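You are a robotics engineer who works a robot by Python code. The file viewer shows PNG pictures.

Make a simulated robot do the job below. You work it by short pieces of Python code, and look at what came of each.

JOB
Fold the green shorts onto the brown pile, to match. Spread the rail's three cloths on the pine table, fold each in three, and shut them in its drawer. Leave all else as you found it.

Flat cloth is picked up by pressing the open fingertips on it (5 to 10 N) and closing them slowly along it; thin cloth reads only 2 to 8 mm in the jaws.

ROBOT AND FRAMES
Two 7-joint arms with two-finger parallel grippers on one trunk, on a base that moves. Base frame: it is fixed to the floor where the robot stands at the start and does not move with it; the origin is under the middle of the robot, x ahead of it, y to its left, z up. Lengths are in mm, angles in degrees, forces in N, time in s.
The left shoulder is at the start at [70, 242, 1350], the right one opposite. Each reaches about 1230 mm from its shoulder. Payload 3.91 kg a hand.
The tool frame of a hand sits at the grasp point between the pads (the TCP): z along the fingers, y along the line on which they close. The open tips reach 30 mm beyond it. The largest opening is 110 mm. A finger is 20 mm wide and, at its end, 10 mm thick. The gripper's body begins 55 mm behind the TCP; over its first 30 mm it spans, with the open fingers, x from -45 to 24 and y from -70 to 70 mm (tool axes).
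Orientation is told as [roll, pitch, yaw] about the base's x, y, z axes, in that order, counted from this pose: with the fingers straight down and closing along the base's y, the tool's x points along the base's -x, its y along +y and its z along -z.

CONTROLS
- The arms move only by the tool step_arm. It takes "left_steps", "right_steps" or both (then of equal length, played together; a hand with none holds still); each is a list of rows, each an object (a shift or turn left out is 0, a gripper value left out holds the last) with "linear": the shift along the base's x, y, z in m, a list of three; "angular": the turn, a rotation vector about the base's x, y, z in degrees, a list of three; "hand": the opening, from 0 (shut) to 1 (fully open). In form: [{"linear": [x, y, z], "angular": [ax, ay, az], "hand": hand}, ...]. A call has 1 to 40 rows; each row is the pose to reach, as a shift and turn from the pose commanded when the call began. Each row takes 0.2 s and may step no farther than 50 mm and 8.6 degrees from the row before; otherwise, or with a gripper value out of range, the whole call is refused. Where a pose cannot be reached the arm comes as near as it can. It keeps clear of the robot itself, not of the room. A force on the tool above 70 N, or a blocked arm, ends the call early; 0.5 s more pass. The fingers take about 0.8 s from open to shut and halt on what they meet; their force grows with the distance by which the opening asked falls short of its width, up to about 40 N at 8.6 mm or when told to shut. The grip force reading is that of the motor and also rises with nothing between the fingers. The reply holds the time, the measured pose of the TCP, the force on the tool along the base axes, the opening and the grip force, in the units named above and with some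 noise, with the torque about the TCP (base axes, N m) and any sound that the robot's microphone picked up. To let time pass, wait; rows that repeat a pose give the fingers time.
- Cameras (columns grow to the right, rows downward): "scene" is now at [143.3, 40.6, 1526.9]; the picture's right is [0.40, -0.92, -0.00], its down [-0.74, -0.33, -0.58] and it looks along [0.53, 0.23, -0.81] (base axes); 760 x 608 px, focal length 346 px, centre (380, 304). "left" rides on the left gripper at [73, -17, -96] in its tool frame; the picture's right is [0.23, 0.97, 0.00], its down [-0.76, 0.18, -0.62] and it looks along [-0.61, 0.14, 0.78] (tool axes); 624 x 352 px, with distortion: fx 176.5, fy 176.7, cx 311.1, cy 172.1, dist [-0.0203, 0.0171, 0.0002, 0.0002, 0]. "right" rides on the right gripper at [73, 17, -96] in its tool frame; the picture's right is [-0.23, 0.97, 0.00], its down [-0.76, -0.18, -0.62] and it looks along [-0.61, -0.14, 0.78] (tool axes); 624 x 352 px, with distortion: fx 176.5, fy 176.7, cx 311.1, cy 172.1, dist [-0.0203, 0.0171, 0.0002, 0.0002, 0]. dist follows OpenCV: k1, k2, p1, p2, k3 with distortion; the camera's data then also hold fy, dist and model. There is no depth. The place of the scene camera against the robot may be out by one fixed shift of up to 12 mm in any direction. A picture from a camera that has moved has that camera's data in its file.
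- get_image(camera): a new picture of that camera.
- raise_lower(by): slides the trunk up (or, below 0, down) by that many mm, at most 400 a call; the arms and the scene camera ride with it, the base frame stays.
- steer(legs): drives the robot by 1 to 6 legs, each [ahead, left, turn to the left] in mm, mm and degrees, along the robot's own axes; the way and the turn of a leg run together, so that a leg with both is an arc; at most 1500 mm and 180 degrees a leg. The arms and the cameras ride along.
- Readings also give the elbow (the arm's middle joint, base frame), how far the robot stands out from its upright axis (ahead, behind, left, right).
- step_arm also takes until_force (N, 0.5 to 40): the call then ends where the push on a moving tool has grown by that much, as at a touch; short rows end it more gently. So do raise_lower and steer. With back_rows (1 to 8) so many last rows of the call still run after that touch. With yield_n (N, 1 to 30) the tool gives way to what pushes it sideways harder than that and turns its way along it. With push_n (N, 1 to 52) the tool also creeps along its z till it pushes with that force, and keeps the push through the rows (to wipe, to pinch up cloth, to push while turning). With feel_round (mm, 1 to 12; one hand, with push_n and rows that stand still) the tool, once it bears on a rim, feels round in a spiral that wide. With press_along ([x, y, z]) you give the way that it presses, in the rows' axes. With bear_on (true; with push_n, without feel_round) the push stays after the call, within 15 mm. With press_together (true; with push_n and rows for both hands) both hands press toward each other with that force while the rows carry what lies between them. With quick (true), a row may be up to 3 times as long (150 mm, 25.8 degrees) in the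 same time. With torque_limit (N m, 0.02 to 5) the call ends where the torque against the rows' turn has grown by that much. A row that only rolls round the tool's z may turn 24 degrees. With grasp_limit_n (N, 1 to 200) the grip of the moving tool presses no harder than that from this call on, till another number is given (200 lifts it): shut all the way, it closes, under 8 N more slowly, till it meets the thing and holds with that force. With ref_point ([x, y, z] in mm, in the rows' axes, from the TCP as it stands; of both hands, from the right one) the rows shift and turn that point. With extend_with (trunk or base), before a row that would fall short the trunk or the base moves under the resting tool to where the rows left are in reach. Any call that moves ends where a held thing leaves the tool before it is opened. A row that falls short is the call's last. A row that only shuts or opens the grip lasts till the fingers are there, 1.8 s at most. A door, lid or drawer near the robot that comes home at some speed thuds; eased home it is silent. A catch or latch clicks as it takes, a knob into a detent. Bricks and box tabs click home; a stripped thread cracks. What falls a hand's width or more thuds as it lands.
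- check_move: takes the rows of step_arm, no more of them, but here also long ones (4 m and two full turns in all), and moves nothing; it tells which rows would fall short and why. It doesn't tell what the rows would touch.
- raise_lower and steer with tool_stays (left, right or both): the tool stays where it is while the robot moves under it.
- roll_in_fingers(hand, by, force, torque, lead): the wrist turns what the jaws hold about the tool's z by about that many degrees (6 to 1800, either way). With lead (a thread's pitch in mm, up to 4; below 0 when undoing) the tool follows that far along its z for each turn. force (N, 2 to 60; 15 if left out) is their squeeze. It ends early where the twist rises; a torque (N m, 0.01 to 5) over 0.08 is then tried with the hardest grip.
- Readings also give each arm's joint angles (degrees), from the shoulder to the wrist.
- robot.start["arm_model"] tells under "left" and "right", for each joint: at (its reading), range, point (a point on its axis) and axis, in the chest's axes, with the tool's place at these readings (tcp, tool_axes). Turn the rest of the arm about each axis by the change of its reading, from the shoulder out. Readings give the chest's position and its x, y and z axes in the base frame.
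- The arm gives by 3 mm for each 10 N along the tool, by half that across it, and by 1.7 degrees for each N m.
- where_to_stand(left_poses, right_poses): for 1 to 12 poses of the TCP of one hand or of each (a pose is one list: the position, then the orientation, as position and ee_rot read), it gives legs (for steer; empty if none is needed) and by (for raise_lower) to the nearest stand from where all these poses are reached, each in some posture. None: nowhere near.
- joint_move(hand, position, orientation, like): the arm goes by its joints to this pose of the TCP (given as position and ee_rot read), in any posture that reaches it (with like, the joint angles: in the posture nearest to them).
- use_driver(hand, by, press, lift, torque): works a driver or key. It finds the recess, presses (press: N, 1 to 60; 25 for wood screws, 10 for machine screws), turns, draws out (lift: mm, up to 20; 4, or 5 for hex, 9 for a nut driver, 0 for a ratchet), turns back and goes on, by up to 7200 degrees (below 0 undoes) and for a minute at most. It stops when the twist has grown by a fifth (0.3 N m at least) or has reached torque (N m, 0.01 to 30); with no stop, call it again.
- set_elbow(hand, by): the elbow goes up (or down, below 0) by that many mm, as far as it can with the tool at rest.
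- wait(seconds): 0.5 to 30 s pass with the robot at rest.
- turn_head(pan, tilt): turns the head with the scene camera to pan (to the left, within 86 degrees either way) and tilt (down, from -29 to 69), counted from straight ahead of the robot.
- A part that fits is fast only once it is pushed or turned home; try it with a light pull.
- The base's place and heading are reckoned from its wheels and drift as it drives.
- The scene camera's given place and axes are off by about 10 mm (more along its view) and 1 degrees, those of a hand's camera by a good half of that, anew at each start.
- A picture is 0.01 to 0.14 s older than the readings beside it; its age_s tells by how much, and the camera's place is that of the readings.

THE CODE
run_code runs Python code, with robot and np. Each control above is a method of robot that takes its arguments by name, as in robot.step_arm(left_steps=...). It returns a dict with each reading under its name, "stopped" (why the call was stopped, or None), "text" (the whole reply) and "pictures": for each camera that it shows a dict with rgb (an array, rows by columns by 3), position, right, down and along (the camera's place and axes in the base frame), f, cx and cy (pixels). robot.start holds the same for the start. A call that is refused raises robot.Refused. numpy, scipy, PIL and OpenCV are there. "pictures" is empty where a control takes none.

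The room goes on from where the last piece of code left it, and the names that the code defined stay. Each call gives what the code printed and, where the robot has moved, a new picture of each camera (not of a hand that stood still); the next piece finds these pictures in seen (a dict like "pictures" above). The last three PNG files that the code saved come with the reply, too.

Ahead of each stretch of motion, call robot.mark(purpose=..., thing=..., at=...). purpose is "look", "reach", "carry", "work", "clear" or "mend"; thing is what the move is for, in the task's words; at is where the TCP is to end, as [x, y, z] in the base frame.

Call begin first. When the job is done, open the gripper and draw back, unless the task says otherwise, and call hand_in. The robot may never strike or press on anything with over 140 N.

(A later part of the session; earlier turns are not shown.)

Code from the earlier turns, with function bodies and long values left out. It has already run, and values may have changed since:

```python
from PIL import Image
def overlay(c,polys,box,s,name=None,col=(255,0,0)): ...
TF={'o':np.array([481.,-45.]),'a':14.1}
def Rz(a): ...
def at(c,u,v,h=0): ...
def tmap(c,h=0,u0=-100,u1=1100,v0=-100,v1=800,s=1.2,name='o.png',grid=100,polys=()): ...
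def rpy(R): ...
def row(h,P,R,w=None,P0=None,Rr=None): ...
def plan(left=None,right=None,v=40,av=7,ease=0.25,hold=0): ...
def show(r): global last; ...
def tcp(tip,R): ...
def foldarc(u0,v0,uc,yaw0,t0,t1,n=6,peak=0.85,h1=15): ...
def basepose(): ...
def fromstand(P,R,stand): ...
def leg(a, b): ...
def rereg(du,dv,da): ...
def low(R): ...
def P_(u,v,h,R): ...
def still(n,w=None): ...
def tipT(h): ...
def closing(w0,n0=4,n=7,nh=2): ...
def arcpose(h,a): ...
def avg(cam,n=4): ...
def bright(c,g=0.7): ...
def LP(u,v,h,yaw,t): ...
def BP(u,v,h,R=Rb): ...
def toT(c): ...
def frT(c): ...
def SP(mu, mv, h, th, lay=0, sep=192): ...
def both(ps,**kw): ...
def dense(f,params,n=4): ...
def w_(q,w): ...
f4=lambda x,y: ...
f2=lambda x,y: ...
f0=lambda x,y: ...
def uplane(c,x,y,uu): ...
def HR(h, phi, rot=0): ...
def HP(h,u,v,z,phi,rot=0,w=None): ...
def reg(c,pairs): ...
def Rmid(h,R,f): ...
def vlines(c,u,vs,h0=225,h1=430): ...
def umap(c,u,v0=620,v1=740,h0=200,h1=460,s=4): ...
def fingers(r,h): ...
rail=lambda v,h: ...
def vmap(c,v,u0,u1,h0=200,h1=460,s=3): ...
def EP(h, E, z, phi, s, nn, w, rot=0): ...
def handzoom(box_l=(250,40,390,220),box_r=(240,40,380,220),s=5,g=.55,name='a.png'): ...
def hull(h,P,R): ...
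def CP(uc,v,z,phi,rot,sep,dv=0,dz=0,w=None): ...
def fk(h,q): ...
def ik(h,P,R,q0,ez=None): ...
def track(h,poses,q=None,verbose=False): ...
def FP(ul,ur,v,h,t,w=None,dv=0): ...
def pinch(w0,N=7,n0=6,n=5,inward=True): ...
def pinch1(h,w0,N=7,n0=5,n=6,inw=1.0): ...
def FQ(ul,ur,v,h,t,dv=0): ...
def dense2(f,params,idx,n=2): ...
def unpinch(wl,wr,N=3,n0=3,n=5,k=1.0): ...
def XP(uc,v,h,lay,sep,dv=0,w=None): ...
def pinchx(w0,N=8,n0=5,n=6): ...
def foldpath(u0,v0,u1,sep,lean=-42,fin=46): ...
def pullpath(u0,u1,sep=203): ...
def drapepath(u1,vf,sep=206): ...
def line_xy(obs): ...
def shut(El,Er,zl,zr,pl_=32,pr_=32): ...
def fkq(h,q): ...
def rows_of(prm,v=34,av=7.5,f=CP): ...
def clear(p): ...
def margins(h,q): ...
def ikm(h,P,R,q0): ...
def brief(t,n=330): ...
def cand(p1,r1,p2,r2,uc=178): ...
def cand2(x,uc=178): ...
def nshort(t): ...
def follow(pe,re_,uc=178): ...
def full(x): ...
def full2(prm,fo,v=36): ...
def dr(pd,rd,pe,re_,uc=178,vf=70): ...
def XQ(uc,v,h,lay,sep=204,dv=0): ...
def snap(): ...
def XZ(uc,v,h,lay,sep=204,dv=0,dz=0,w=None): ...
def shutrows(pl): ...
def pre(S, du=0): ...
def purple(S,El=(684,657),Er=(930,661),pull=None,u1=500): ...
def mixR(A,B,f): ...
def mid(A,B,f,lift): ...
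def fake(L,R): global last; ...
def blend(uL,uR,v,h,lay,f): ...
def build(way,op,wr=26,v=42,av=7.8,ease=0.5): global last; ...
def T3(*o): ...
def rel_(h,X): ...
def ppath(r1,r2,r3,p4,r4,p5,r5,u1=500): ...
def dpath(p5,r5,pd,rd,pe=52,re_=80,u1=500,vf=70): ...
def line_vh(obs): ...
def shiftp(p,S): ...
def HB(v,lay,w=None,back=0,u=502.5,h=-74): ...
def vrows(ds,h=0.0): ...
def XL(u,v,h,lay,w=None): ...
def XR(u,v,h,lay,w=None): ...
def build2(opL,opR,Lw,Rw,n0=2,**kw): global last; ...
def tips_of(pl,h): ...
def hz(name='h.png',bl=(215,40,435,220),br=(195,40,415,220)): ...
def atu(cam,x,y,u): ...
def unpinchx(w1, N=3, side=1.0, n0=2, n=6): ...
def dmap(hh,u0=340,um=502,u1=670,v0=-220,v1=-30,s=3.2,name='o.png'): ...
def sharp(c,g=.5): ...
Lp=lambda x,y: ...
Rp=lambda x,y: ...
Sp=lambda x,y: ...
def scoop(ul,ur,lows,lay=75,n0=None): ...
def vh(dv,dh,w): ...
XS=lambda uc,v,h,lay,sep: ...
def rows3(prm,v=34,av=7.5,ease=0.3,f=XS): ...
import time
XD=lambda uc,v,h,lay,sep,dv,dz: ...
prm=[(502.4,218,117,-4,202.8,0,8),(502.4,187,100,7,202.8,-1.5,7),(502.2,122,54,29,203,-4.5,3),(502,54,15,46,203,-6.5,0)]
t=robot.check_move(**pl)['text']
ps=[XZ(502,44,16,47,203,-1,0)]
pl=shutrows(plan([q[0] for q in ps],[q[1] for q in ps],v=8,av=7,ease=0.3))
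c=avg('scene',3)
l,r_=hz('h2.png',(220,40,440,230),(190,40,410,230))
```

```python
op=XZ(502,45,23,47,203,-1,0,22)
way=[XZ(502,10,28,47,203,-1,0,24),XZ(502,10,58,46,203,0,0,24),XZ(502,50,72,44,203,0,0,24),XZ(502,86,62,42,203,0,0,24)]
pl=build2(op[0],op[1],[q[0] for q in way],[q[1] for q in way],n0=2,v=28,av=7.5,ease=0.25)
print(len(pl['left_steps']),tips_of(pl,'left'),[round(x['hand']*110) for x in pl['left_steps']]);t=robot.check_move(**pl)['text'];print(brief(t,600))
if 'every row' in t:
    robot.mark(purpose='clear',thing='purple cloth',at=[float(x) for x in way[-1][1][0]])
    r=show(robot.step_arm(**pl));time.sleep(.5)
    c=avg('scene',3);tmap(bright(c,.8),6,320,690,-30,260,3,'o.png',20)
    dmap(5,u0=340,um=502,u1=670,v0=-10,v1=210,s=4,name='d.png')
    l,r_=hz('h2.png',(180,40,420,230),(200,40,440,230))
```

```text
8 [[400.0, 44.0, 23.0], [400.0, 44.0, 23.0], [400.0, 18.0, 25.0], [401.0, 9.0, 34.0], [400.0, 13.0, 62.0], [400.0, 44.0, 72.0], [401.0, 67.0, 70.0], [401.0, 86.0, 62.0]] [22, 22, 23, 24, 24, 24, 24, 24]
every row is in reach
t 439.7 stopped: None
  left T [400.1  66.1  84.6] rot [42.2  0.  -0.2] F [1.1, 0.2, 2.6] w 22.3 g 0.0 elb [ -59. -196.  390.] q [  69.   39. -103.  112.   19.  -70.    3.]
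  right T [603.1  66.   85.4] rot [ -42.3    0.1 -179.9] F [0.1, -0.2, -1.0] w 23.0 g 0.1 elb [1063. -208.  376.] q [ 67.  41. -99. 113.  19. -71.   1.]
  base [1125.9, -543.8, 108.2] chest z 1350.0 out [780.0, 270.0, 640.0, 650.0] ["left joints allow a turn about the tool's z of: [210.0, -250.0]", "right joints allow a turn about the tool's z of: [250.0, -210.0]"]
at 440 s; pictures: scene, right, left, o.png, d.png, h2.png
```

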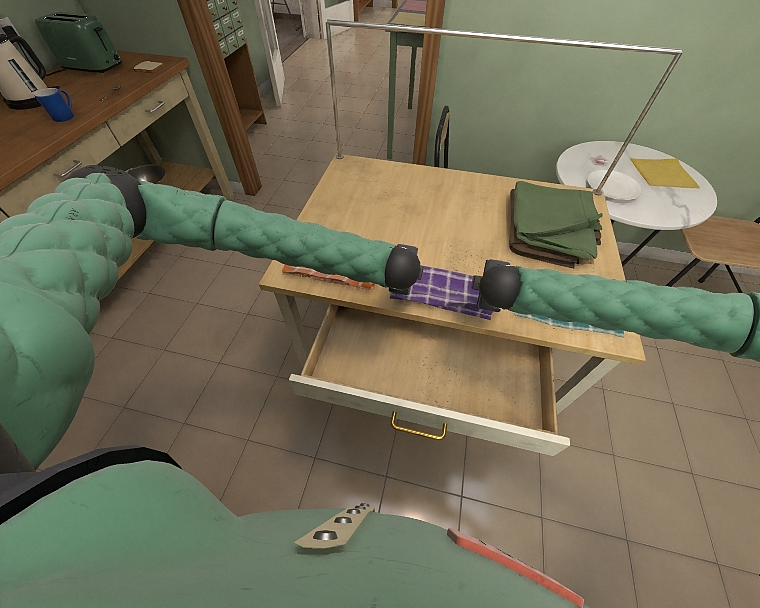

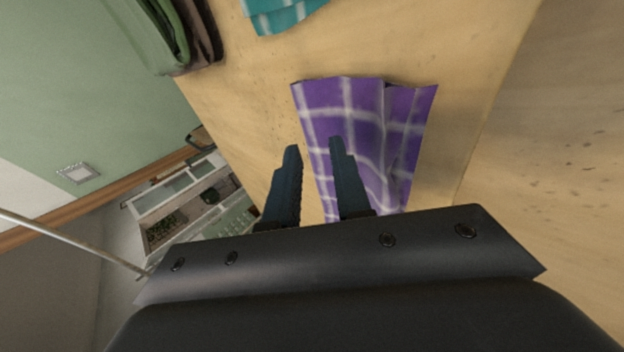

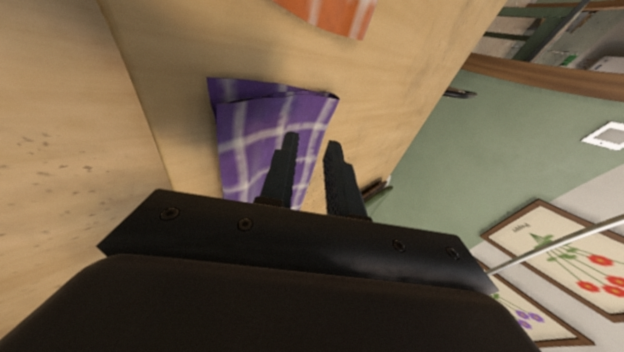

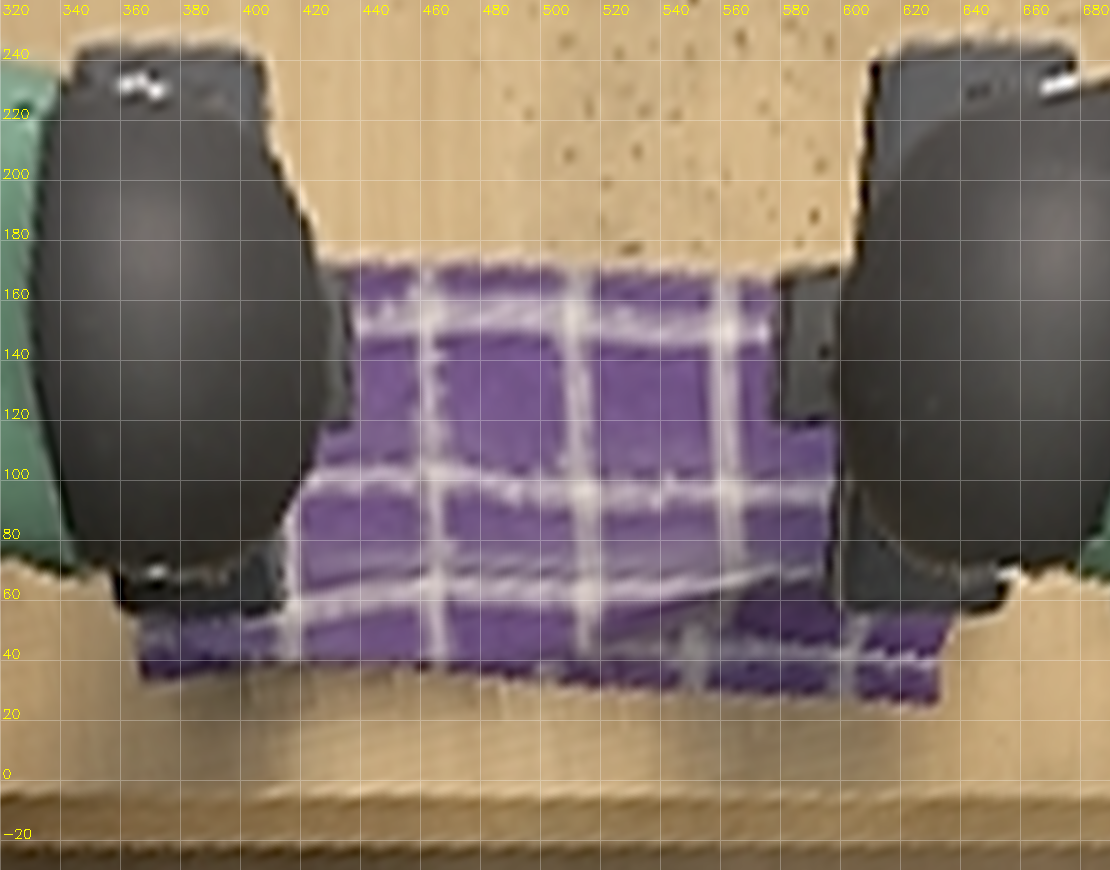

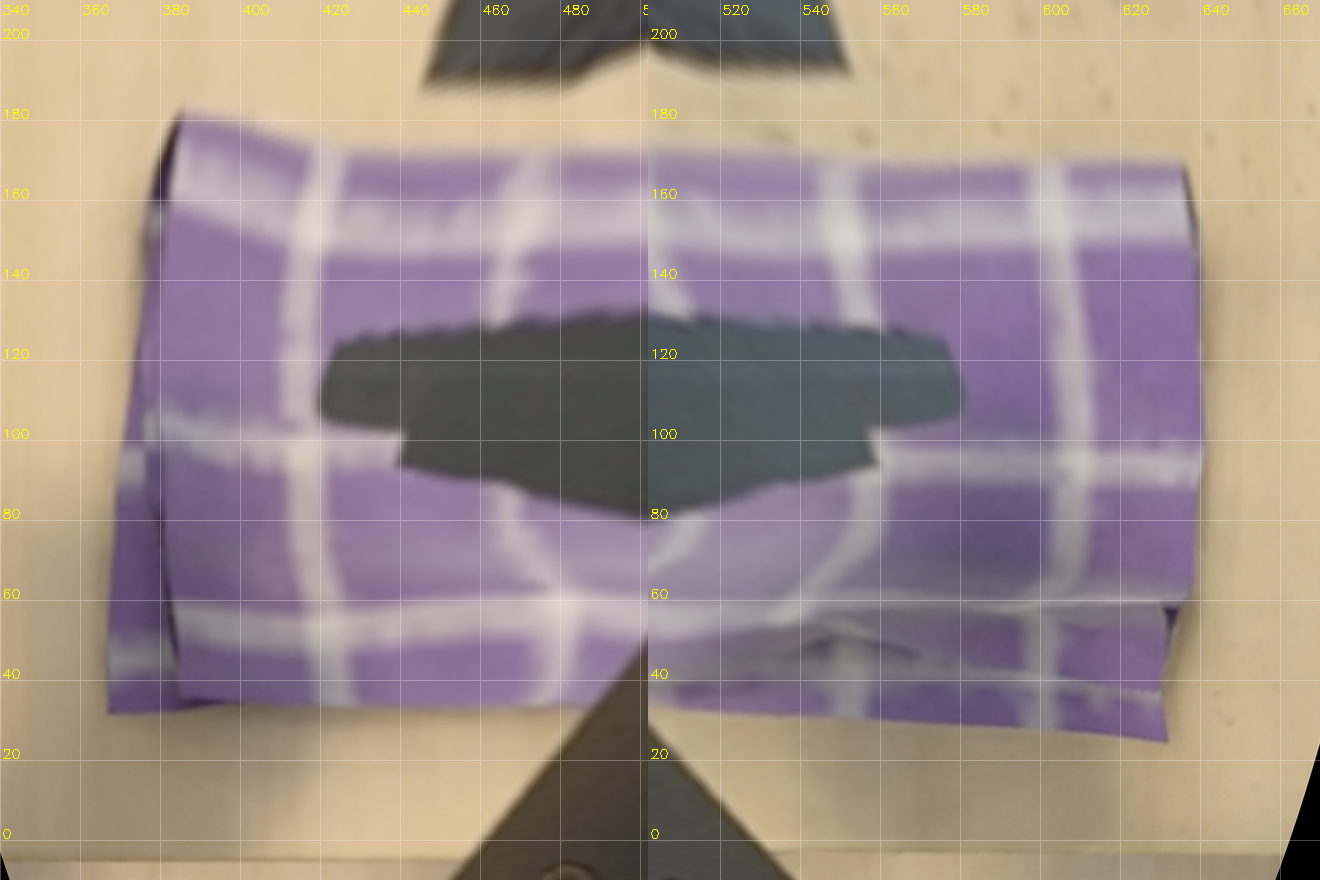

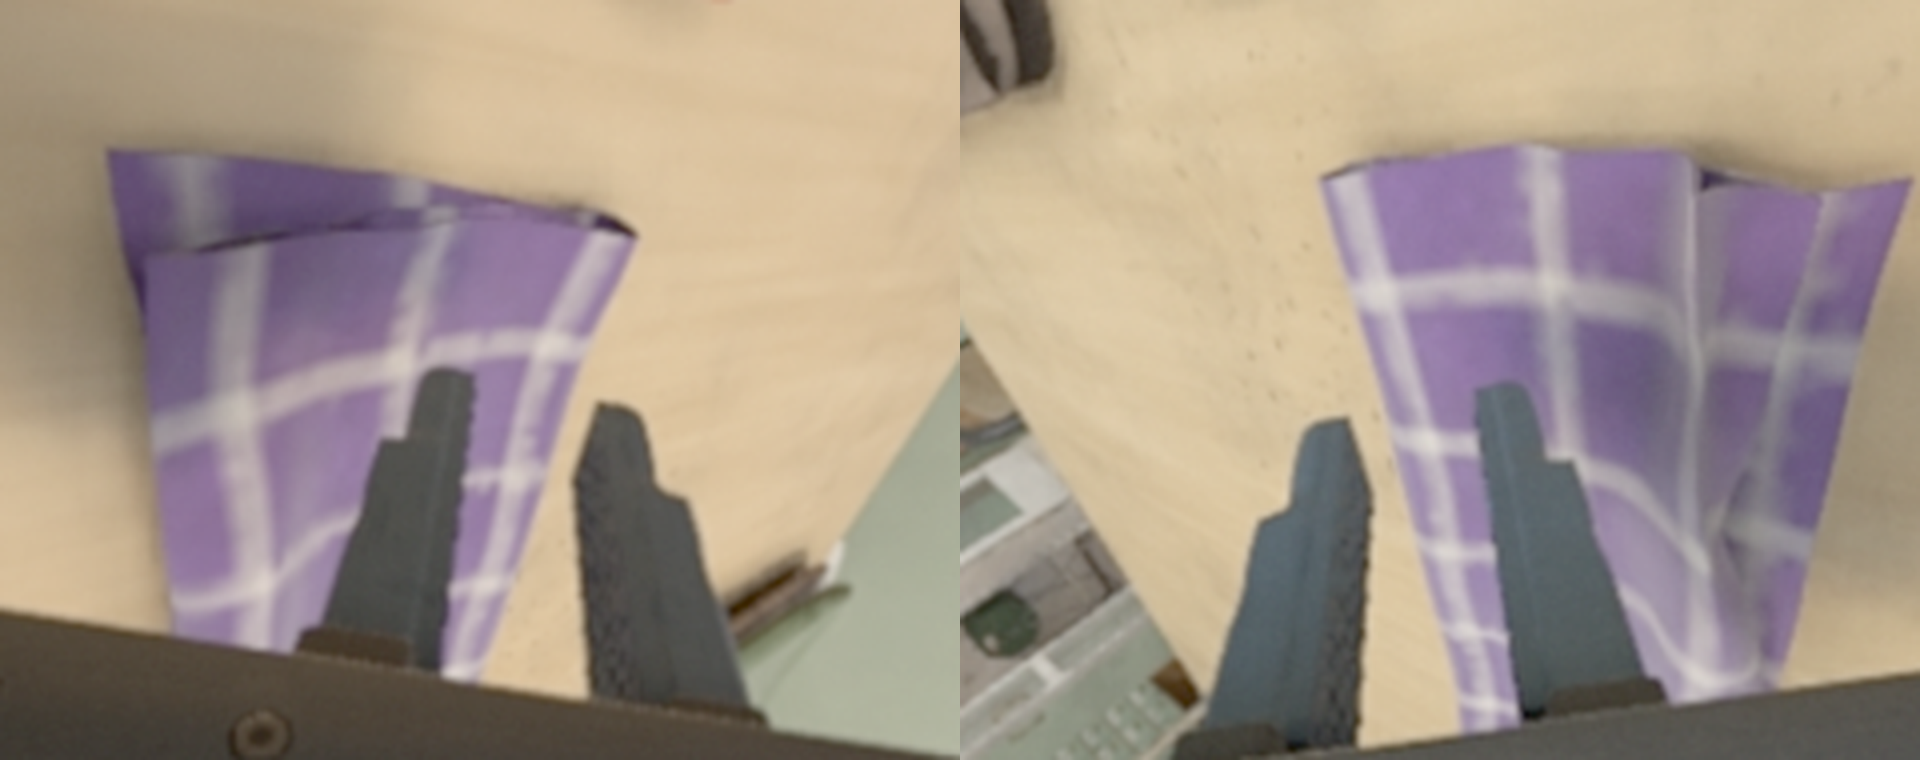

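```python
ps=[XZ(503,93,24,42,200,0,0,23)]
robot.mark(purpose='reach',thing='purple cloth',at=[float(x) for x in ps[-1][1][0]])
r=both(ps,v=20)
def slide(dl,dr,n=7,n0=3,du=0):
    kw={}
    for h,d in (('left',dl),('right',dr)):
        rows=[{'linear':[0,0,0]} for _ in range(n0)]
        for i in range(n):
            x=(i+1)/n;f=x-0.6*np.sin(2*np.pi*x)/(2*np.pi)
            rows.append({'linear':[float(t) for t in Rz(TF['a'])@np.array([du*f,d*f,0])/1000]})
        kw[h+'_steps']=rows
    return kw
robot.mark(purpose='work',thing='purple cloth',at=[float(x) for x in ps[-1][1][0]+Rz(TF['a'])@np.array([0,-55,0])])
r=show(robot.step_arm(**slide(-54,-55),push_n=6,press_along=[0,0,-1]))
time.sleep(.5)
c=avg('scene',3);tmap(bright(c,.8),4,320,690,-70,200,3,'o.png',20)
l,r_=hz('h2.png',(200,40,440,230),(190,40,430,230))
```

```text
t 440.8 stopped: None
  left T [403.3  72.3  46. ] rot [42.3  0.  -0.2] F [1.0, 0.3, 2.7] w 22.3 g 0.1 elb [ -47. -197.  368.] q [  67.   37. -103.  109.   17.  -68.    4.]
  right T [603.4  72.9  45.3] rot [ -41.8    0.2 -180. ] F [-0.3, 0.1, -1.0] w 23.0 g 0.0 elb [1053. -210.  356.] q [  64.   39. -100.  109.   17.  -68.    1.]
  base [1125.9, -543.7, 108.2] chest z 1350.0 out [790.0, 270.0, 630.0, 640.0] ["left joints allow a turn about the tool's z of: [210.0, -250.0]", "right joints allow a turn about the tool's z of: [250.0, -210.0]"]
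t 443.2 stopped: None
  left T [403.2  18.2  42.6] rot [42.1  0.   0.1] F [0.1, 1.5, 7.5] w 22.0 g 0.1 elb [ -60. -214.  354.] q [  64.   39. -103.  114.   14.  -72.    6.]
  right T [603.3  18.4  42.5] rot [ -42.3    0.2 -179.9] F [-1.0, 2.0, 6.4] w 22.3 g 0.0 elb [1067. -228.  342.] q [  61.   41. -100.  115.   13.  -72.    4.]
  base [1125.9, -543.7, 108.2] chest z 1350.1 out [730.0, 270.0, 640.0, 660.0] ["left joints allow a turn about the tool's z of: [210.0, -250.0]", "right joints allow a turn about the tool's z of: [250.0, -210.0]"]
at 443 s; pictures: scene, right, left, o.png, h2.png
```

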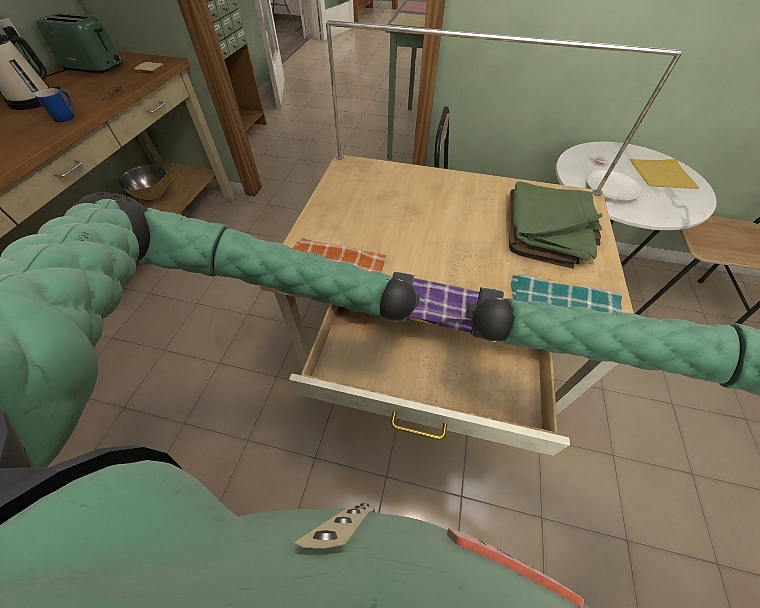

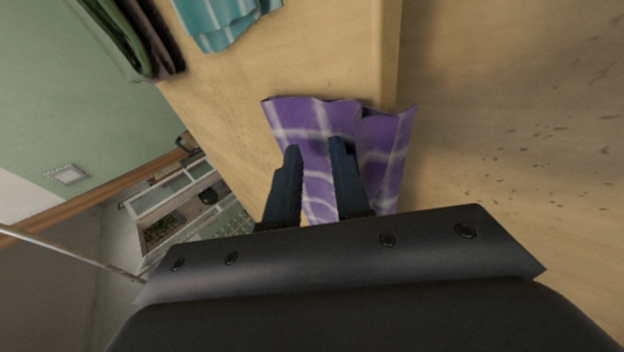

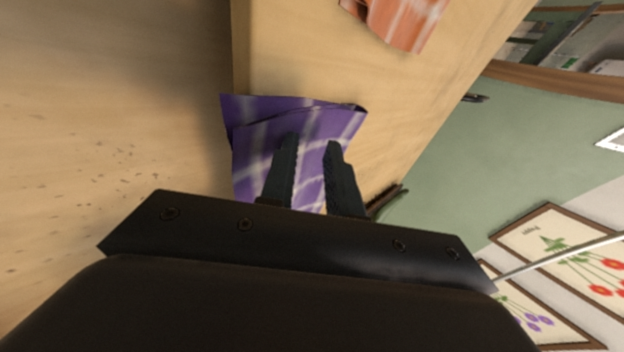

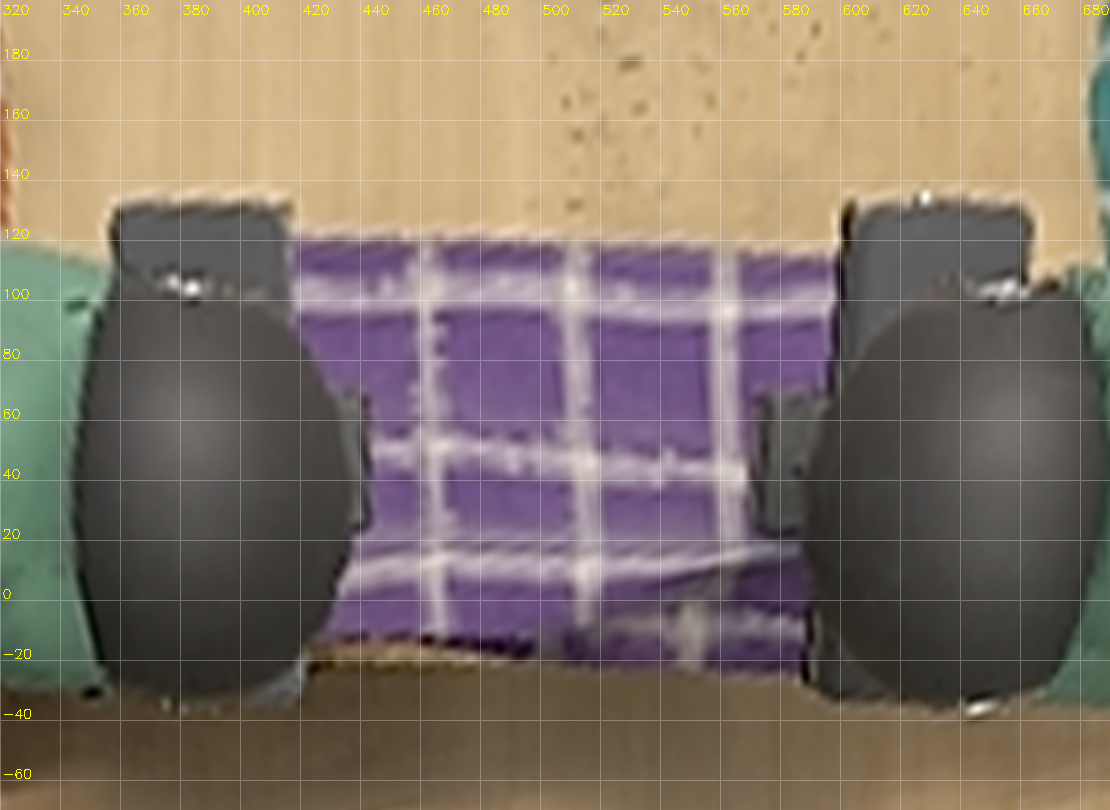

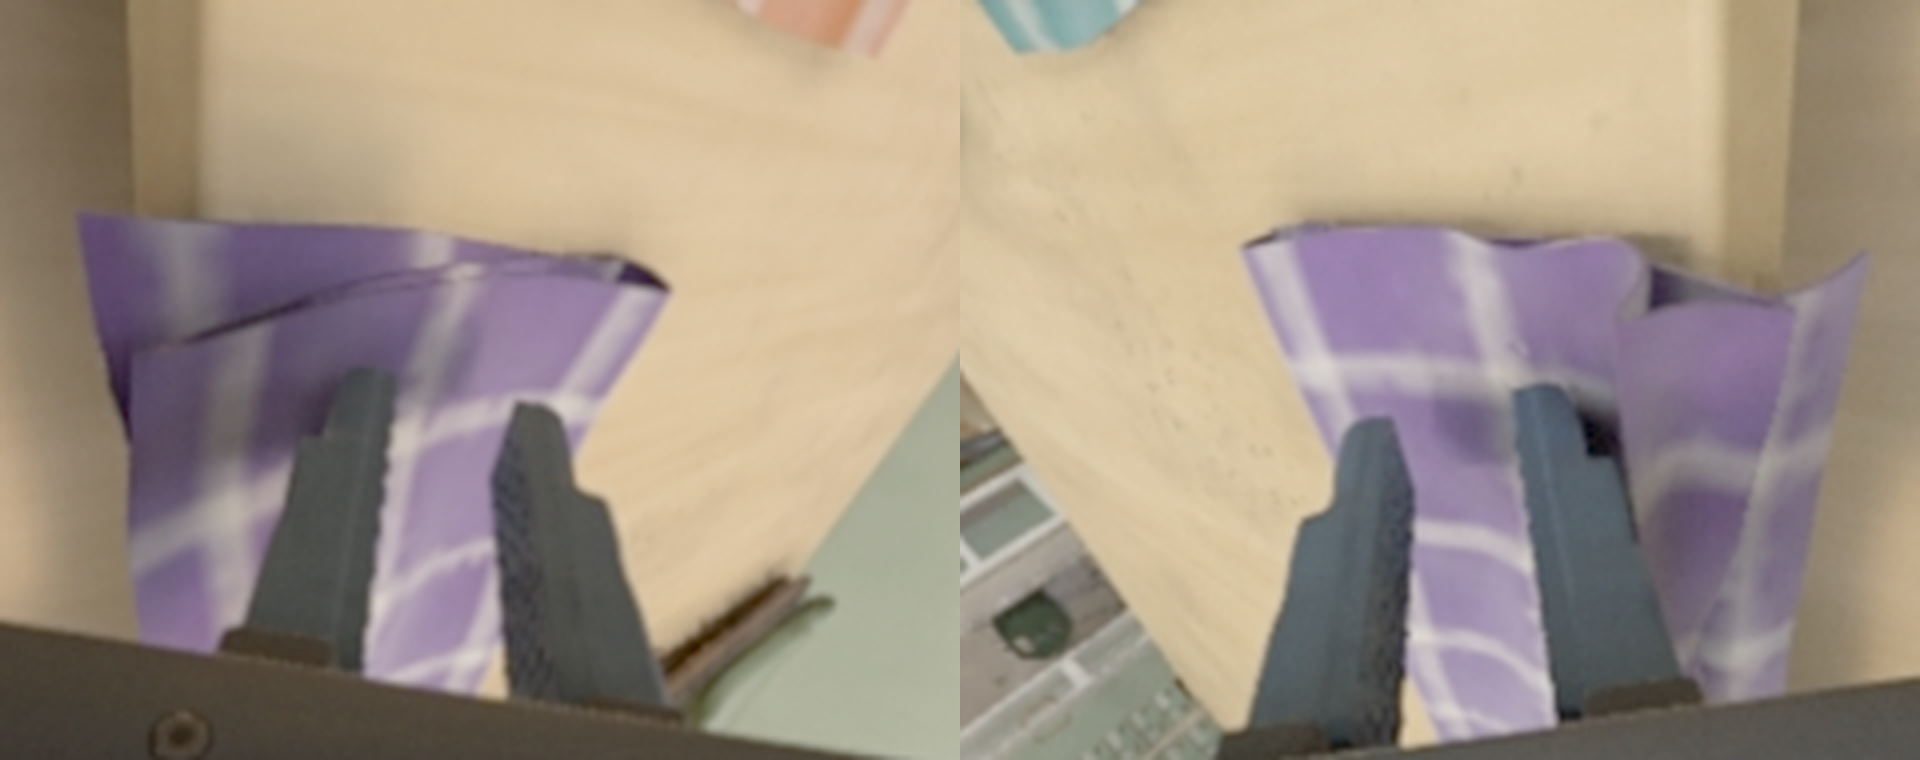

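```python
for nm,cc,x,y,us in (('Lbot',l,219.5,93.25,(365,367,370)),('Lcrease',l,232.75,128,(376,379,382)),('Rbot',r_,417,102.5,(630,632,634)),('Rcrease',r_,398.75,116.25,(627,630,633))):
    print(nm,[np.round(atu(cc,x,y,u),1).tolist() for u in us])
print('edge L',at(l,200+203/4,40+150/4,0),'edge R',at(r_,190+(1720-960)/4,40+150/4,0))
Image.fromarray(np.hstack([tmap(bright(l,.6),3,340,502,-60,130,4,None,10),tmap(bright(r_,.6),3,502,670,-60,130,4,None,10)])).save('d.png')
```

```text
Lbot [[365.0, -25.0, 8.0], [367.0, -23.0, 2.0], [370.0, -20.0, -6.0]]
Lcrease [[376.0, -25.0, 23.0], [379.0, -23.0, 18.0], [382.0, -21.0, 12.0]]
Rbot [[630.0, -20.0, -14.0], [632.0, -21.0, -9.0], [634.0, -23.0, -4.0]]
Rcrease [[627.0, -15.0, -1.0], [630.0, -17.0, 5.0], [633.0, -20.0, 11.0]]
edge L [359.2  -4.4   0. ] edge R [648.4  -4.4   0. ]
at 443 s; pictures: d.png
```

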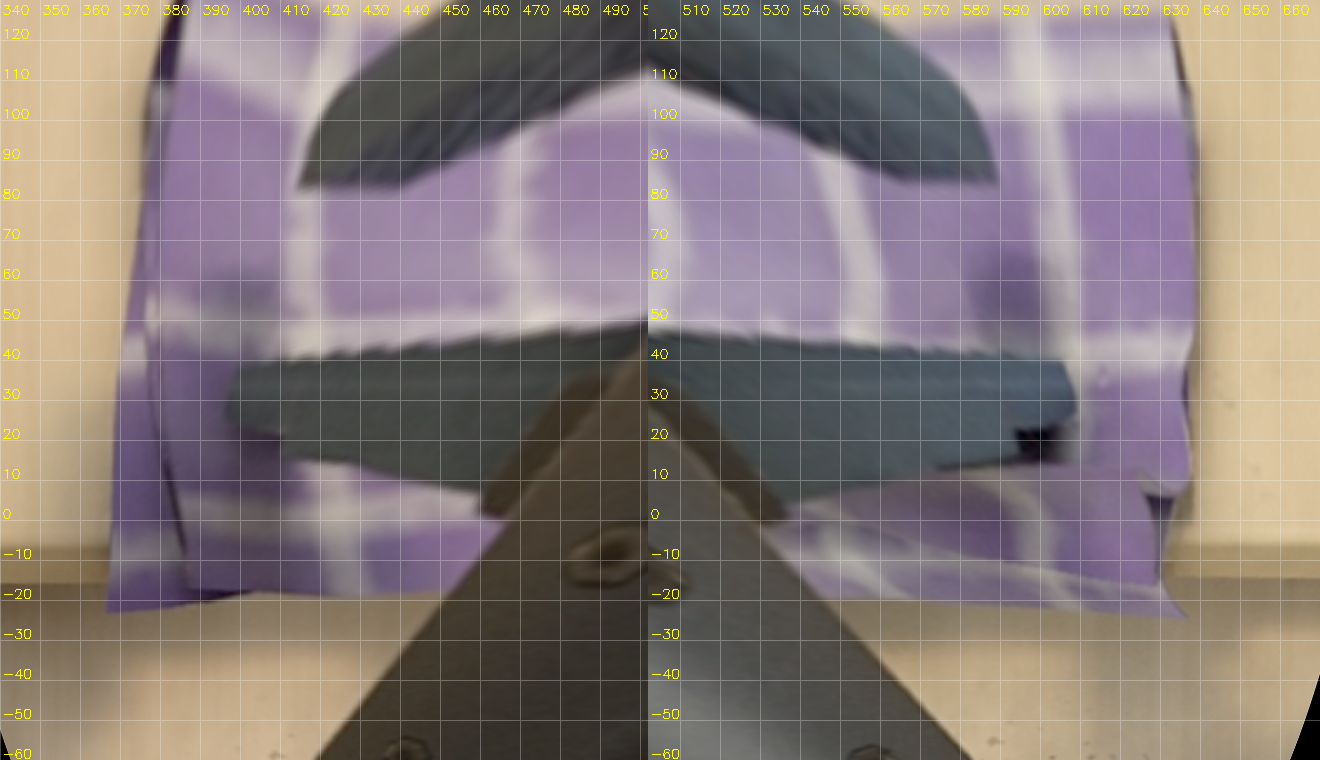

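```python
ps=[XZ(503,37,50,48,200,0,0,30),XZ(503,-18,62,60,200,0,0,44),XZ(503,-52,38,70,200,0,0,56),XZ(503,-46,7,74,200,0,0,56)]
pl=plan([q[0] for q in ps],[q[1] for q in ps],v=30,av=7.5,ease=0.25)
print(len(pl['left_steps']),tips_of(pl,'left'));t=robot.check_move(**pl)['text'];print(brief(t,600))
if 'every row' in t:
    robot.mark(purpose='reach',thing='purple cloth',at=[float(x) for x in ps[-1][1][0]])
    r=show(robot.step_arm(**pl));time.sleep(.5)
    l,r_=hz('h2.png',(200,40,440,230),(190,40,430,230))
    Image.fromarray(np.hstack([umap(bright(l,.55),372,-60,60,-50,50,7),umap(bright(r_,.55),632,-60,60,-50,50,7)])).save('u.png')
```

```text
7 [[403.0, 38.0, 44.0], [403.0, 31.0, 54.0], [403.0, 1.0, 60.0], [403.0, -28.0, 60.0], [403.0, -51.0, 43.0], [403.0, -51.0, 26.0], [403.0, -46.0, 7.0]]
every row is in reach
t 445.3 stopped: None
  left T [402.7 -75.   14.7] rot [73.7 -0.1 -0.2] F [2.3, 1.1, 5.4] w 56.9 g 0.1 elb [ -54. -257.  278.] q [  54.   38. -112.  117.  -33.  -88.   22.]
  right T [603.2 -76.4  12.9] rot [ -73.6    0.1 -179.8] F [-0.1, -0.1, -1.3] w 54.4 g 0.1 elb [1063. -278.  267.] q [  50.   41. -108.  117.  -34.  -86.   19.]
  base [1125.9, -543.8, 108.2] chest z 1348.8 out [640.0, 270.0, 640.0, 660.0] ["left joints allow a turn about the tool's z of: [220.0, -230.0]", "right joints allow a turn about the tool's z of: [230.0, -220.0]"]
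at 445 s; pictures: scene, right, left, h2.png, u.png
```

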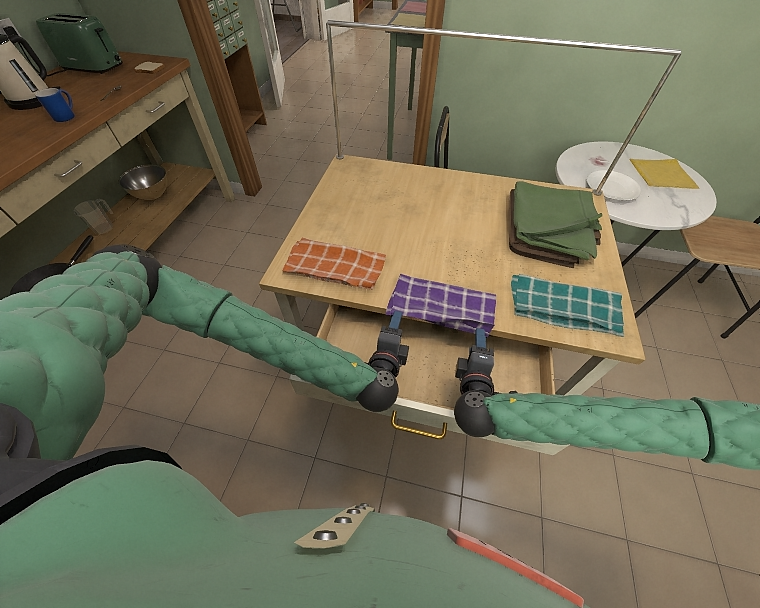

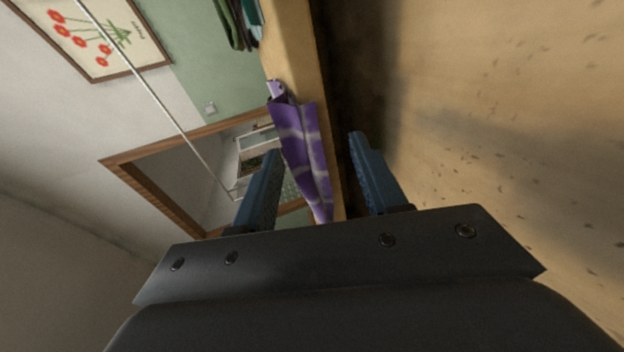

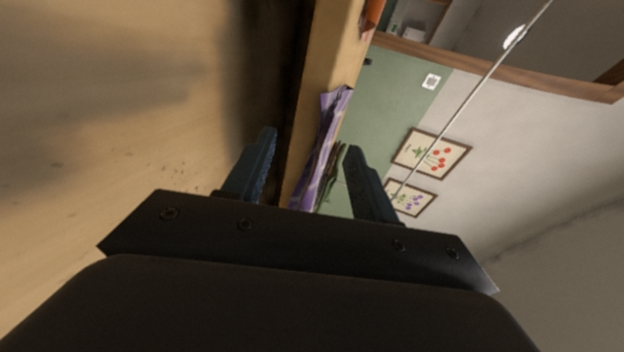

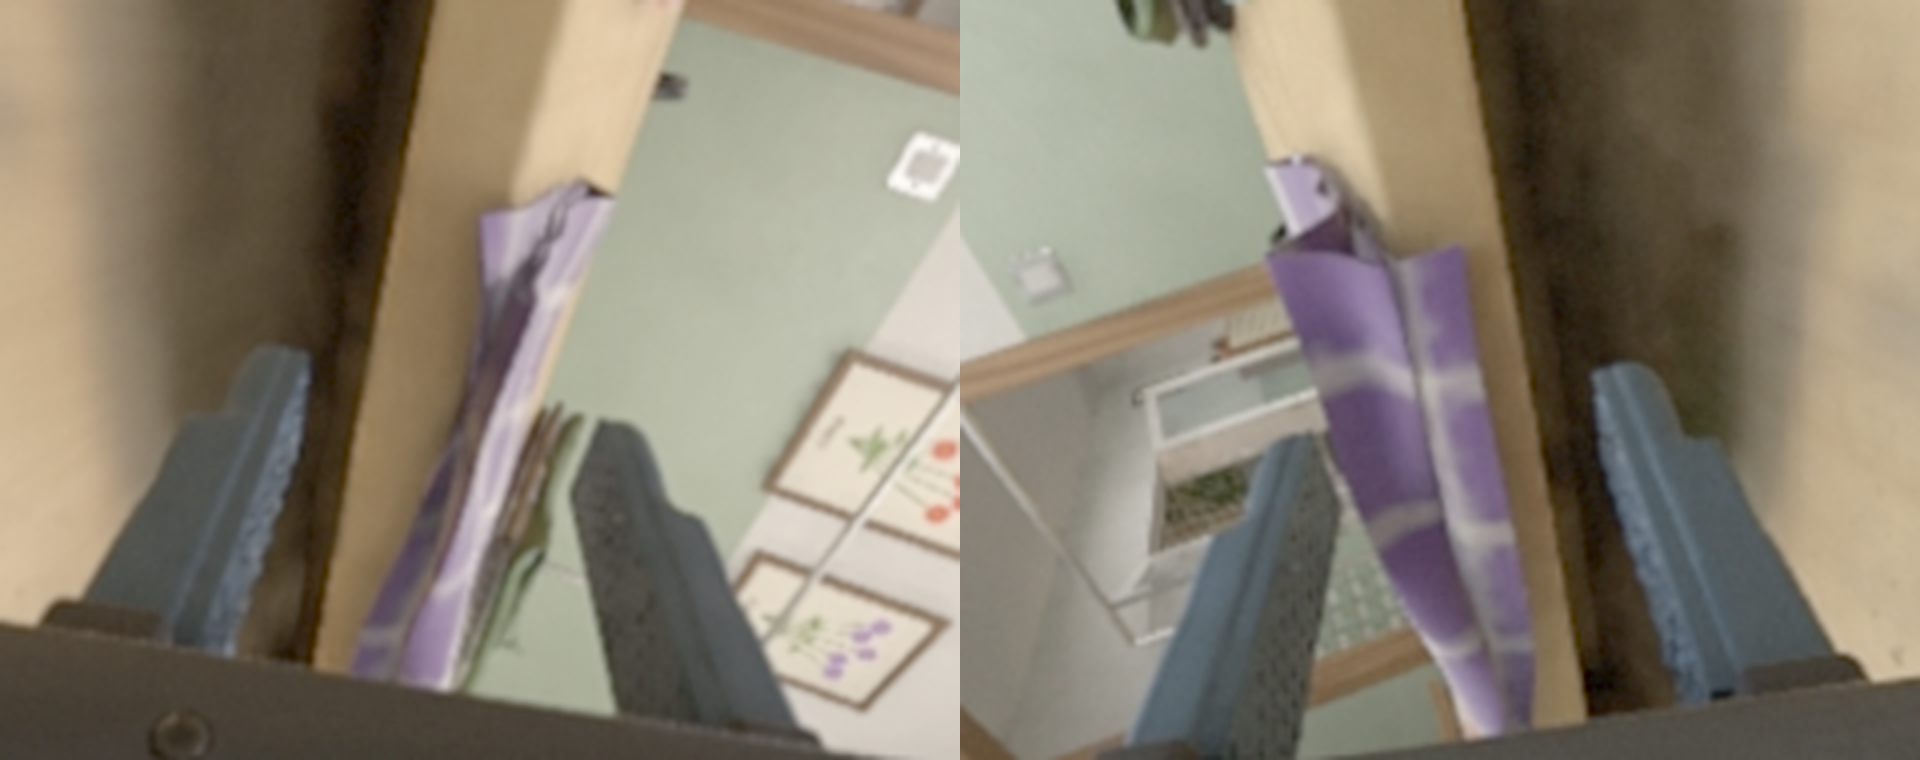

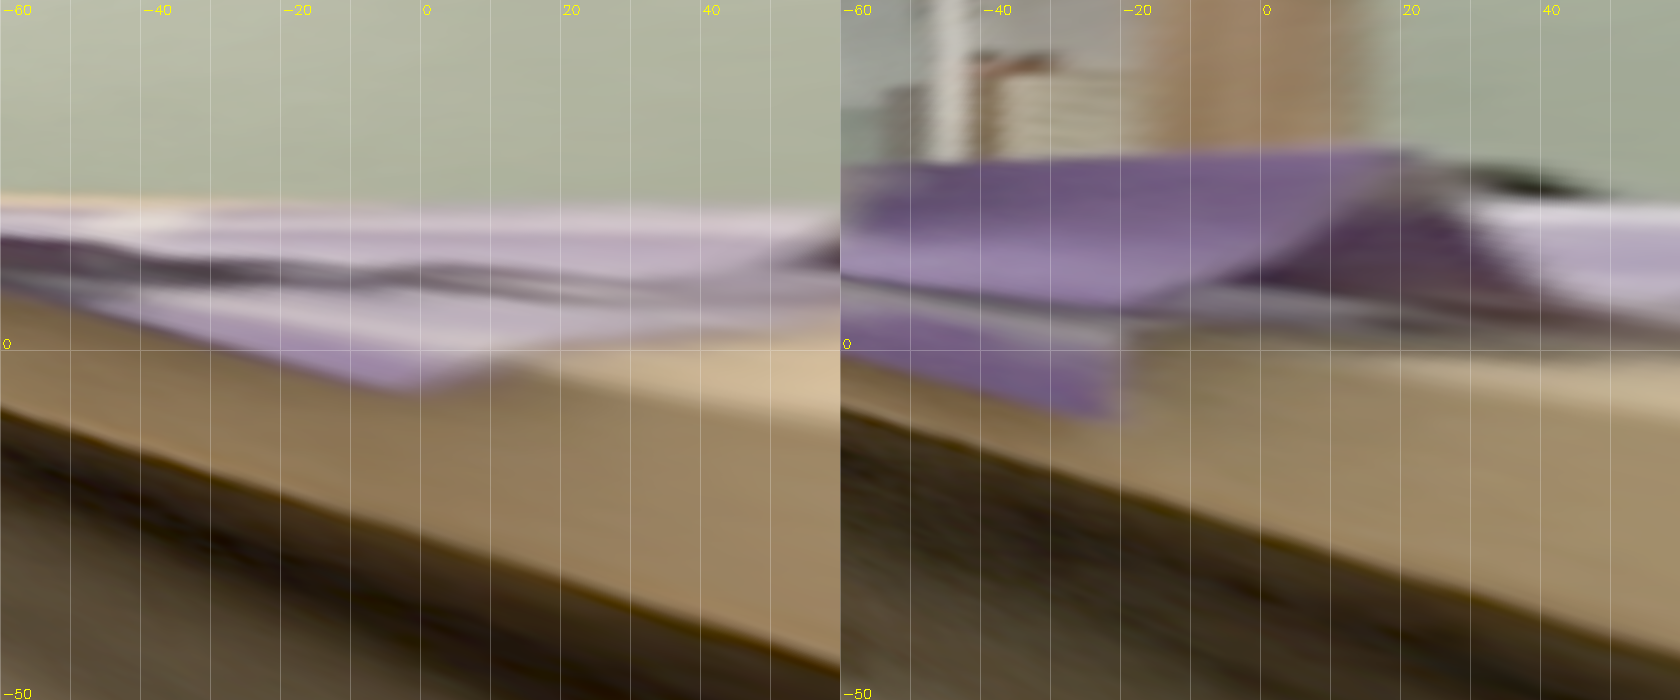

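```python
LOWS2=[(-32,-21,56),(-16,-21,55),(-9.5,-19,50),(-9.5,-12,41),(-12,-5,30),(-12,-0.5,21),(-9.7,2,13),(-9.5,3,0),(-9.5,3,0)]
L,R=scoop(404,602,LOWS2)
pl={'left_steps':[row('left',*q) for q in L],'right_steps':[row('right',*q) for q in R]}
for k in pl: pl[k][-1]['hand']=0.0;pl[k][-2]['hand']=0.0
print(tips_of(pl,'left'));t=robot.check_move(**pl)['text'];print(brief(t,600))
if 'every row' in t:
    robot.mark(purpose='reach',thing='purple cloth',at=[float(x) for x in R[-1][0]])
    r=show(robot.step_arm(**pl));time.sleep(.5);print(tipT('left'),tipT('right'))
    l,r_=hz('h2.png',(230,70,400,200),(220,70,390,200))
    Image.fromarray(np.hstack([overlay(bright(l,.55),[],(260,70,380,180),8),overlay(bright(r_,.55),[],(250,70,370,180),8)])).save('h2.png')
    c=avg('scene',3);tmap(bright(c,.8),4,320,690,-70,200,3,'o.png',20)
```

```text
[[404.0, -25.0, 6.0], [404.0, -9.0, 6.0], [404.0, -3.0, 5.0], [404.0, -4.0, 8.0], [404.0, -8.0, 9.0], [404.0, -9.0, 10.0], [404.0, -8.0, 8.0], [404.0, -9.0, 4.0], [404.0, -9.0, 4.0]]
every row is in reach
t 447.6 stopped: None
  left T [404.5 -37.4  13.2] rot [75.7 -0.1 -0. ] F [1.2, 1.3, 11.9] w 3.2 g 39.8 elb [ -46. -248.  281.] q [  55.   37. -111.  113.  -33.  -85.   22.]
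  right T [602.  -37.3  12.8] rot [ -75.6   -0.2 -180. ] F [0.2, 0.8, 5.1] w 5.0 g 9.4 elb [1056. -267.  271.] q [  52.   40. -107.  114.  -35.  -83.   21.]
  base [1125.9, -543.7, 108.2] chest z 1349.3 out [670.0, 270.0, 630.0, 650.0] ["left joints allow a turn about the tool's z of: [220.0, -230.0]", "right joints allow a turn about the tool's z of: [230.0, -220.0]"]
[404.6  -8.3   5.8] [602.   -8.2   5.3]
at 448 s; pictures: scene, right, left, h2.png, o.png
```

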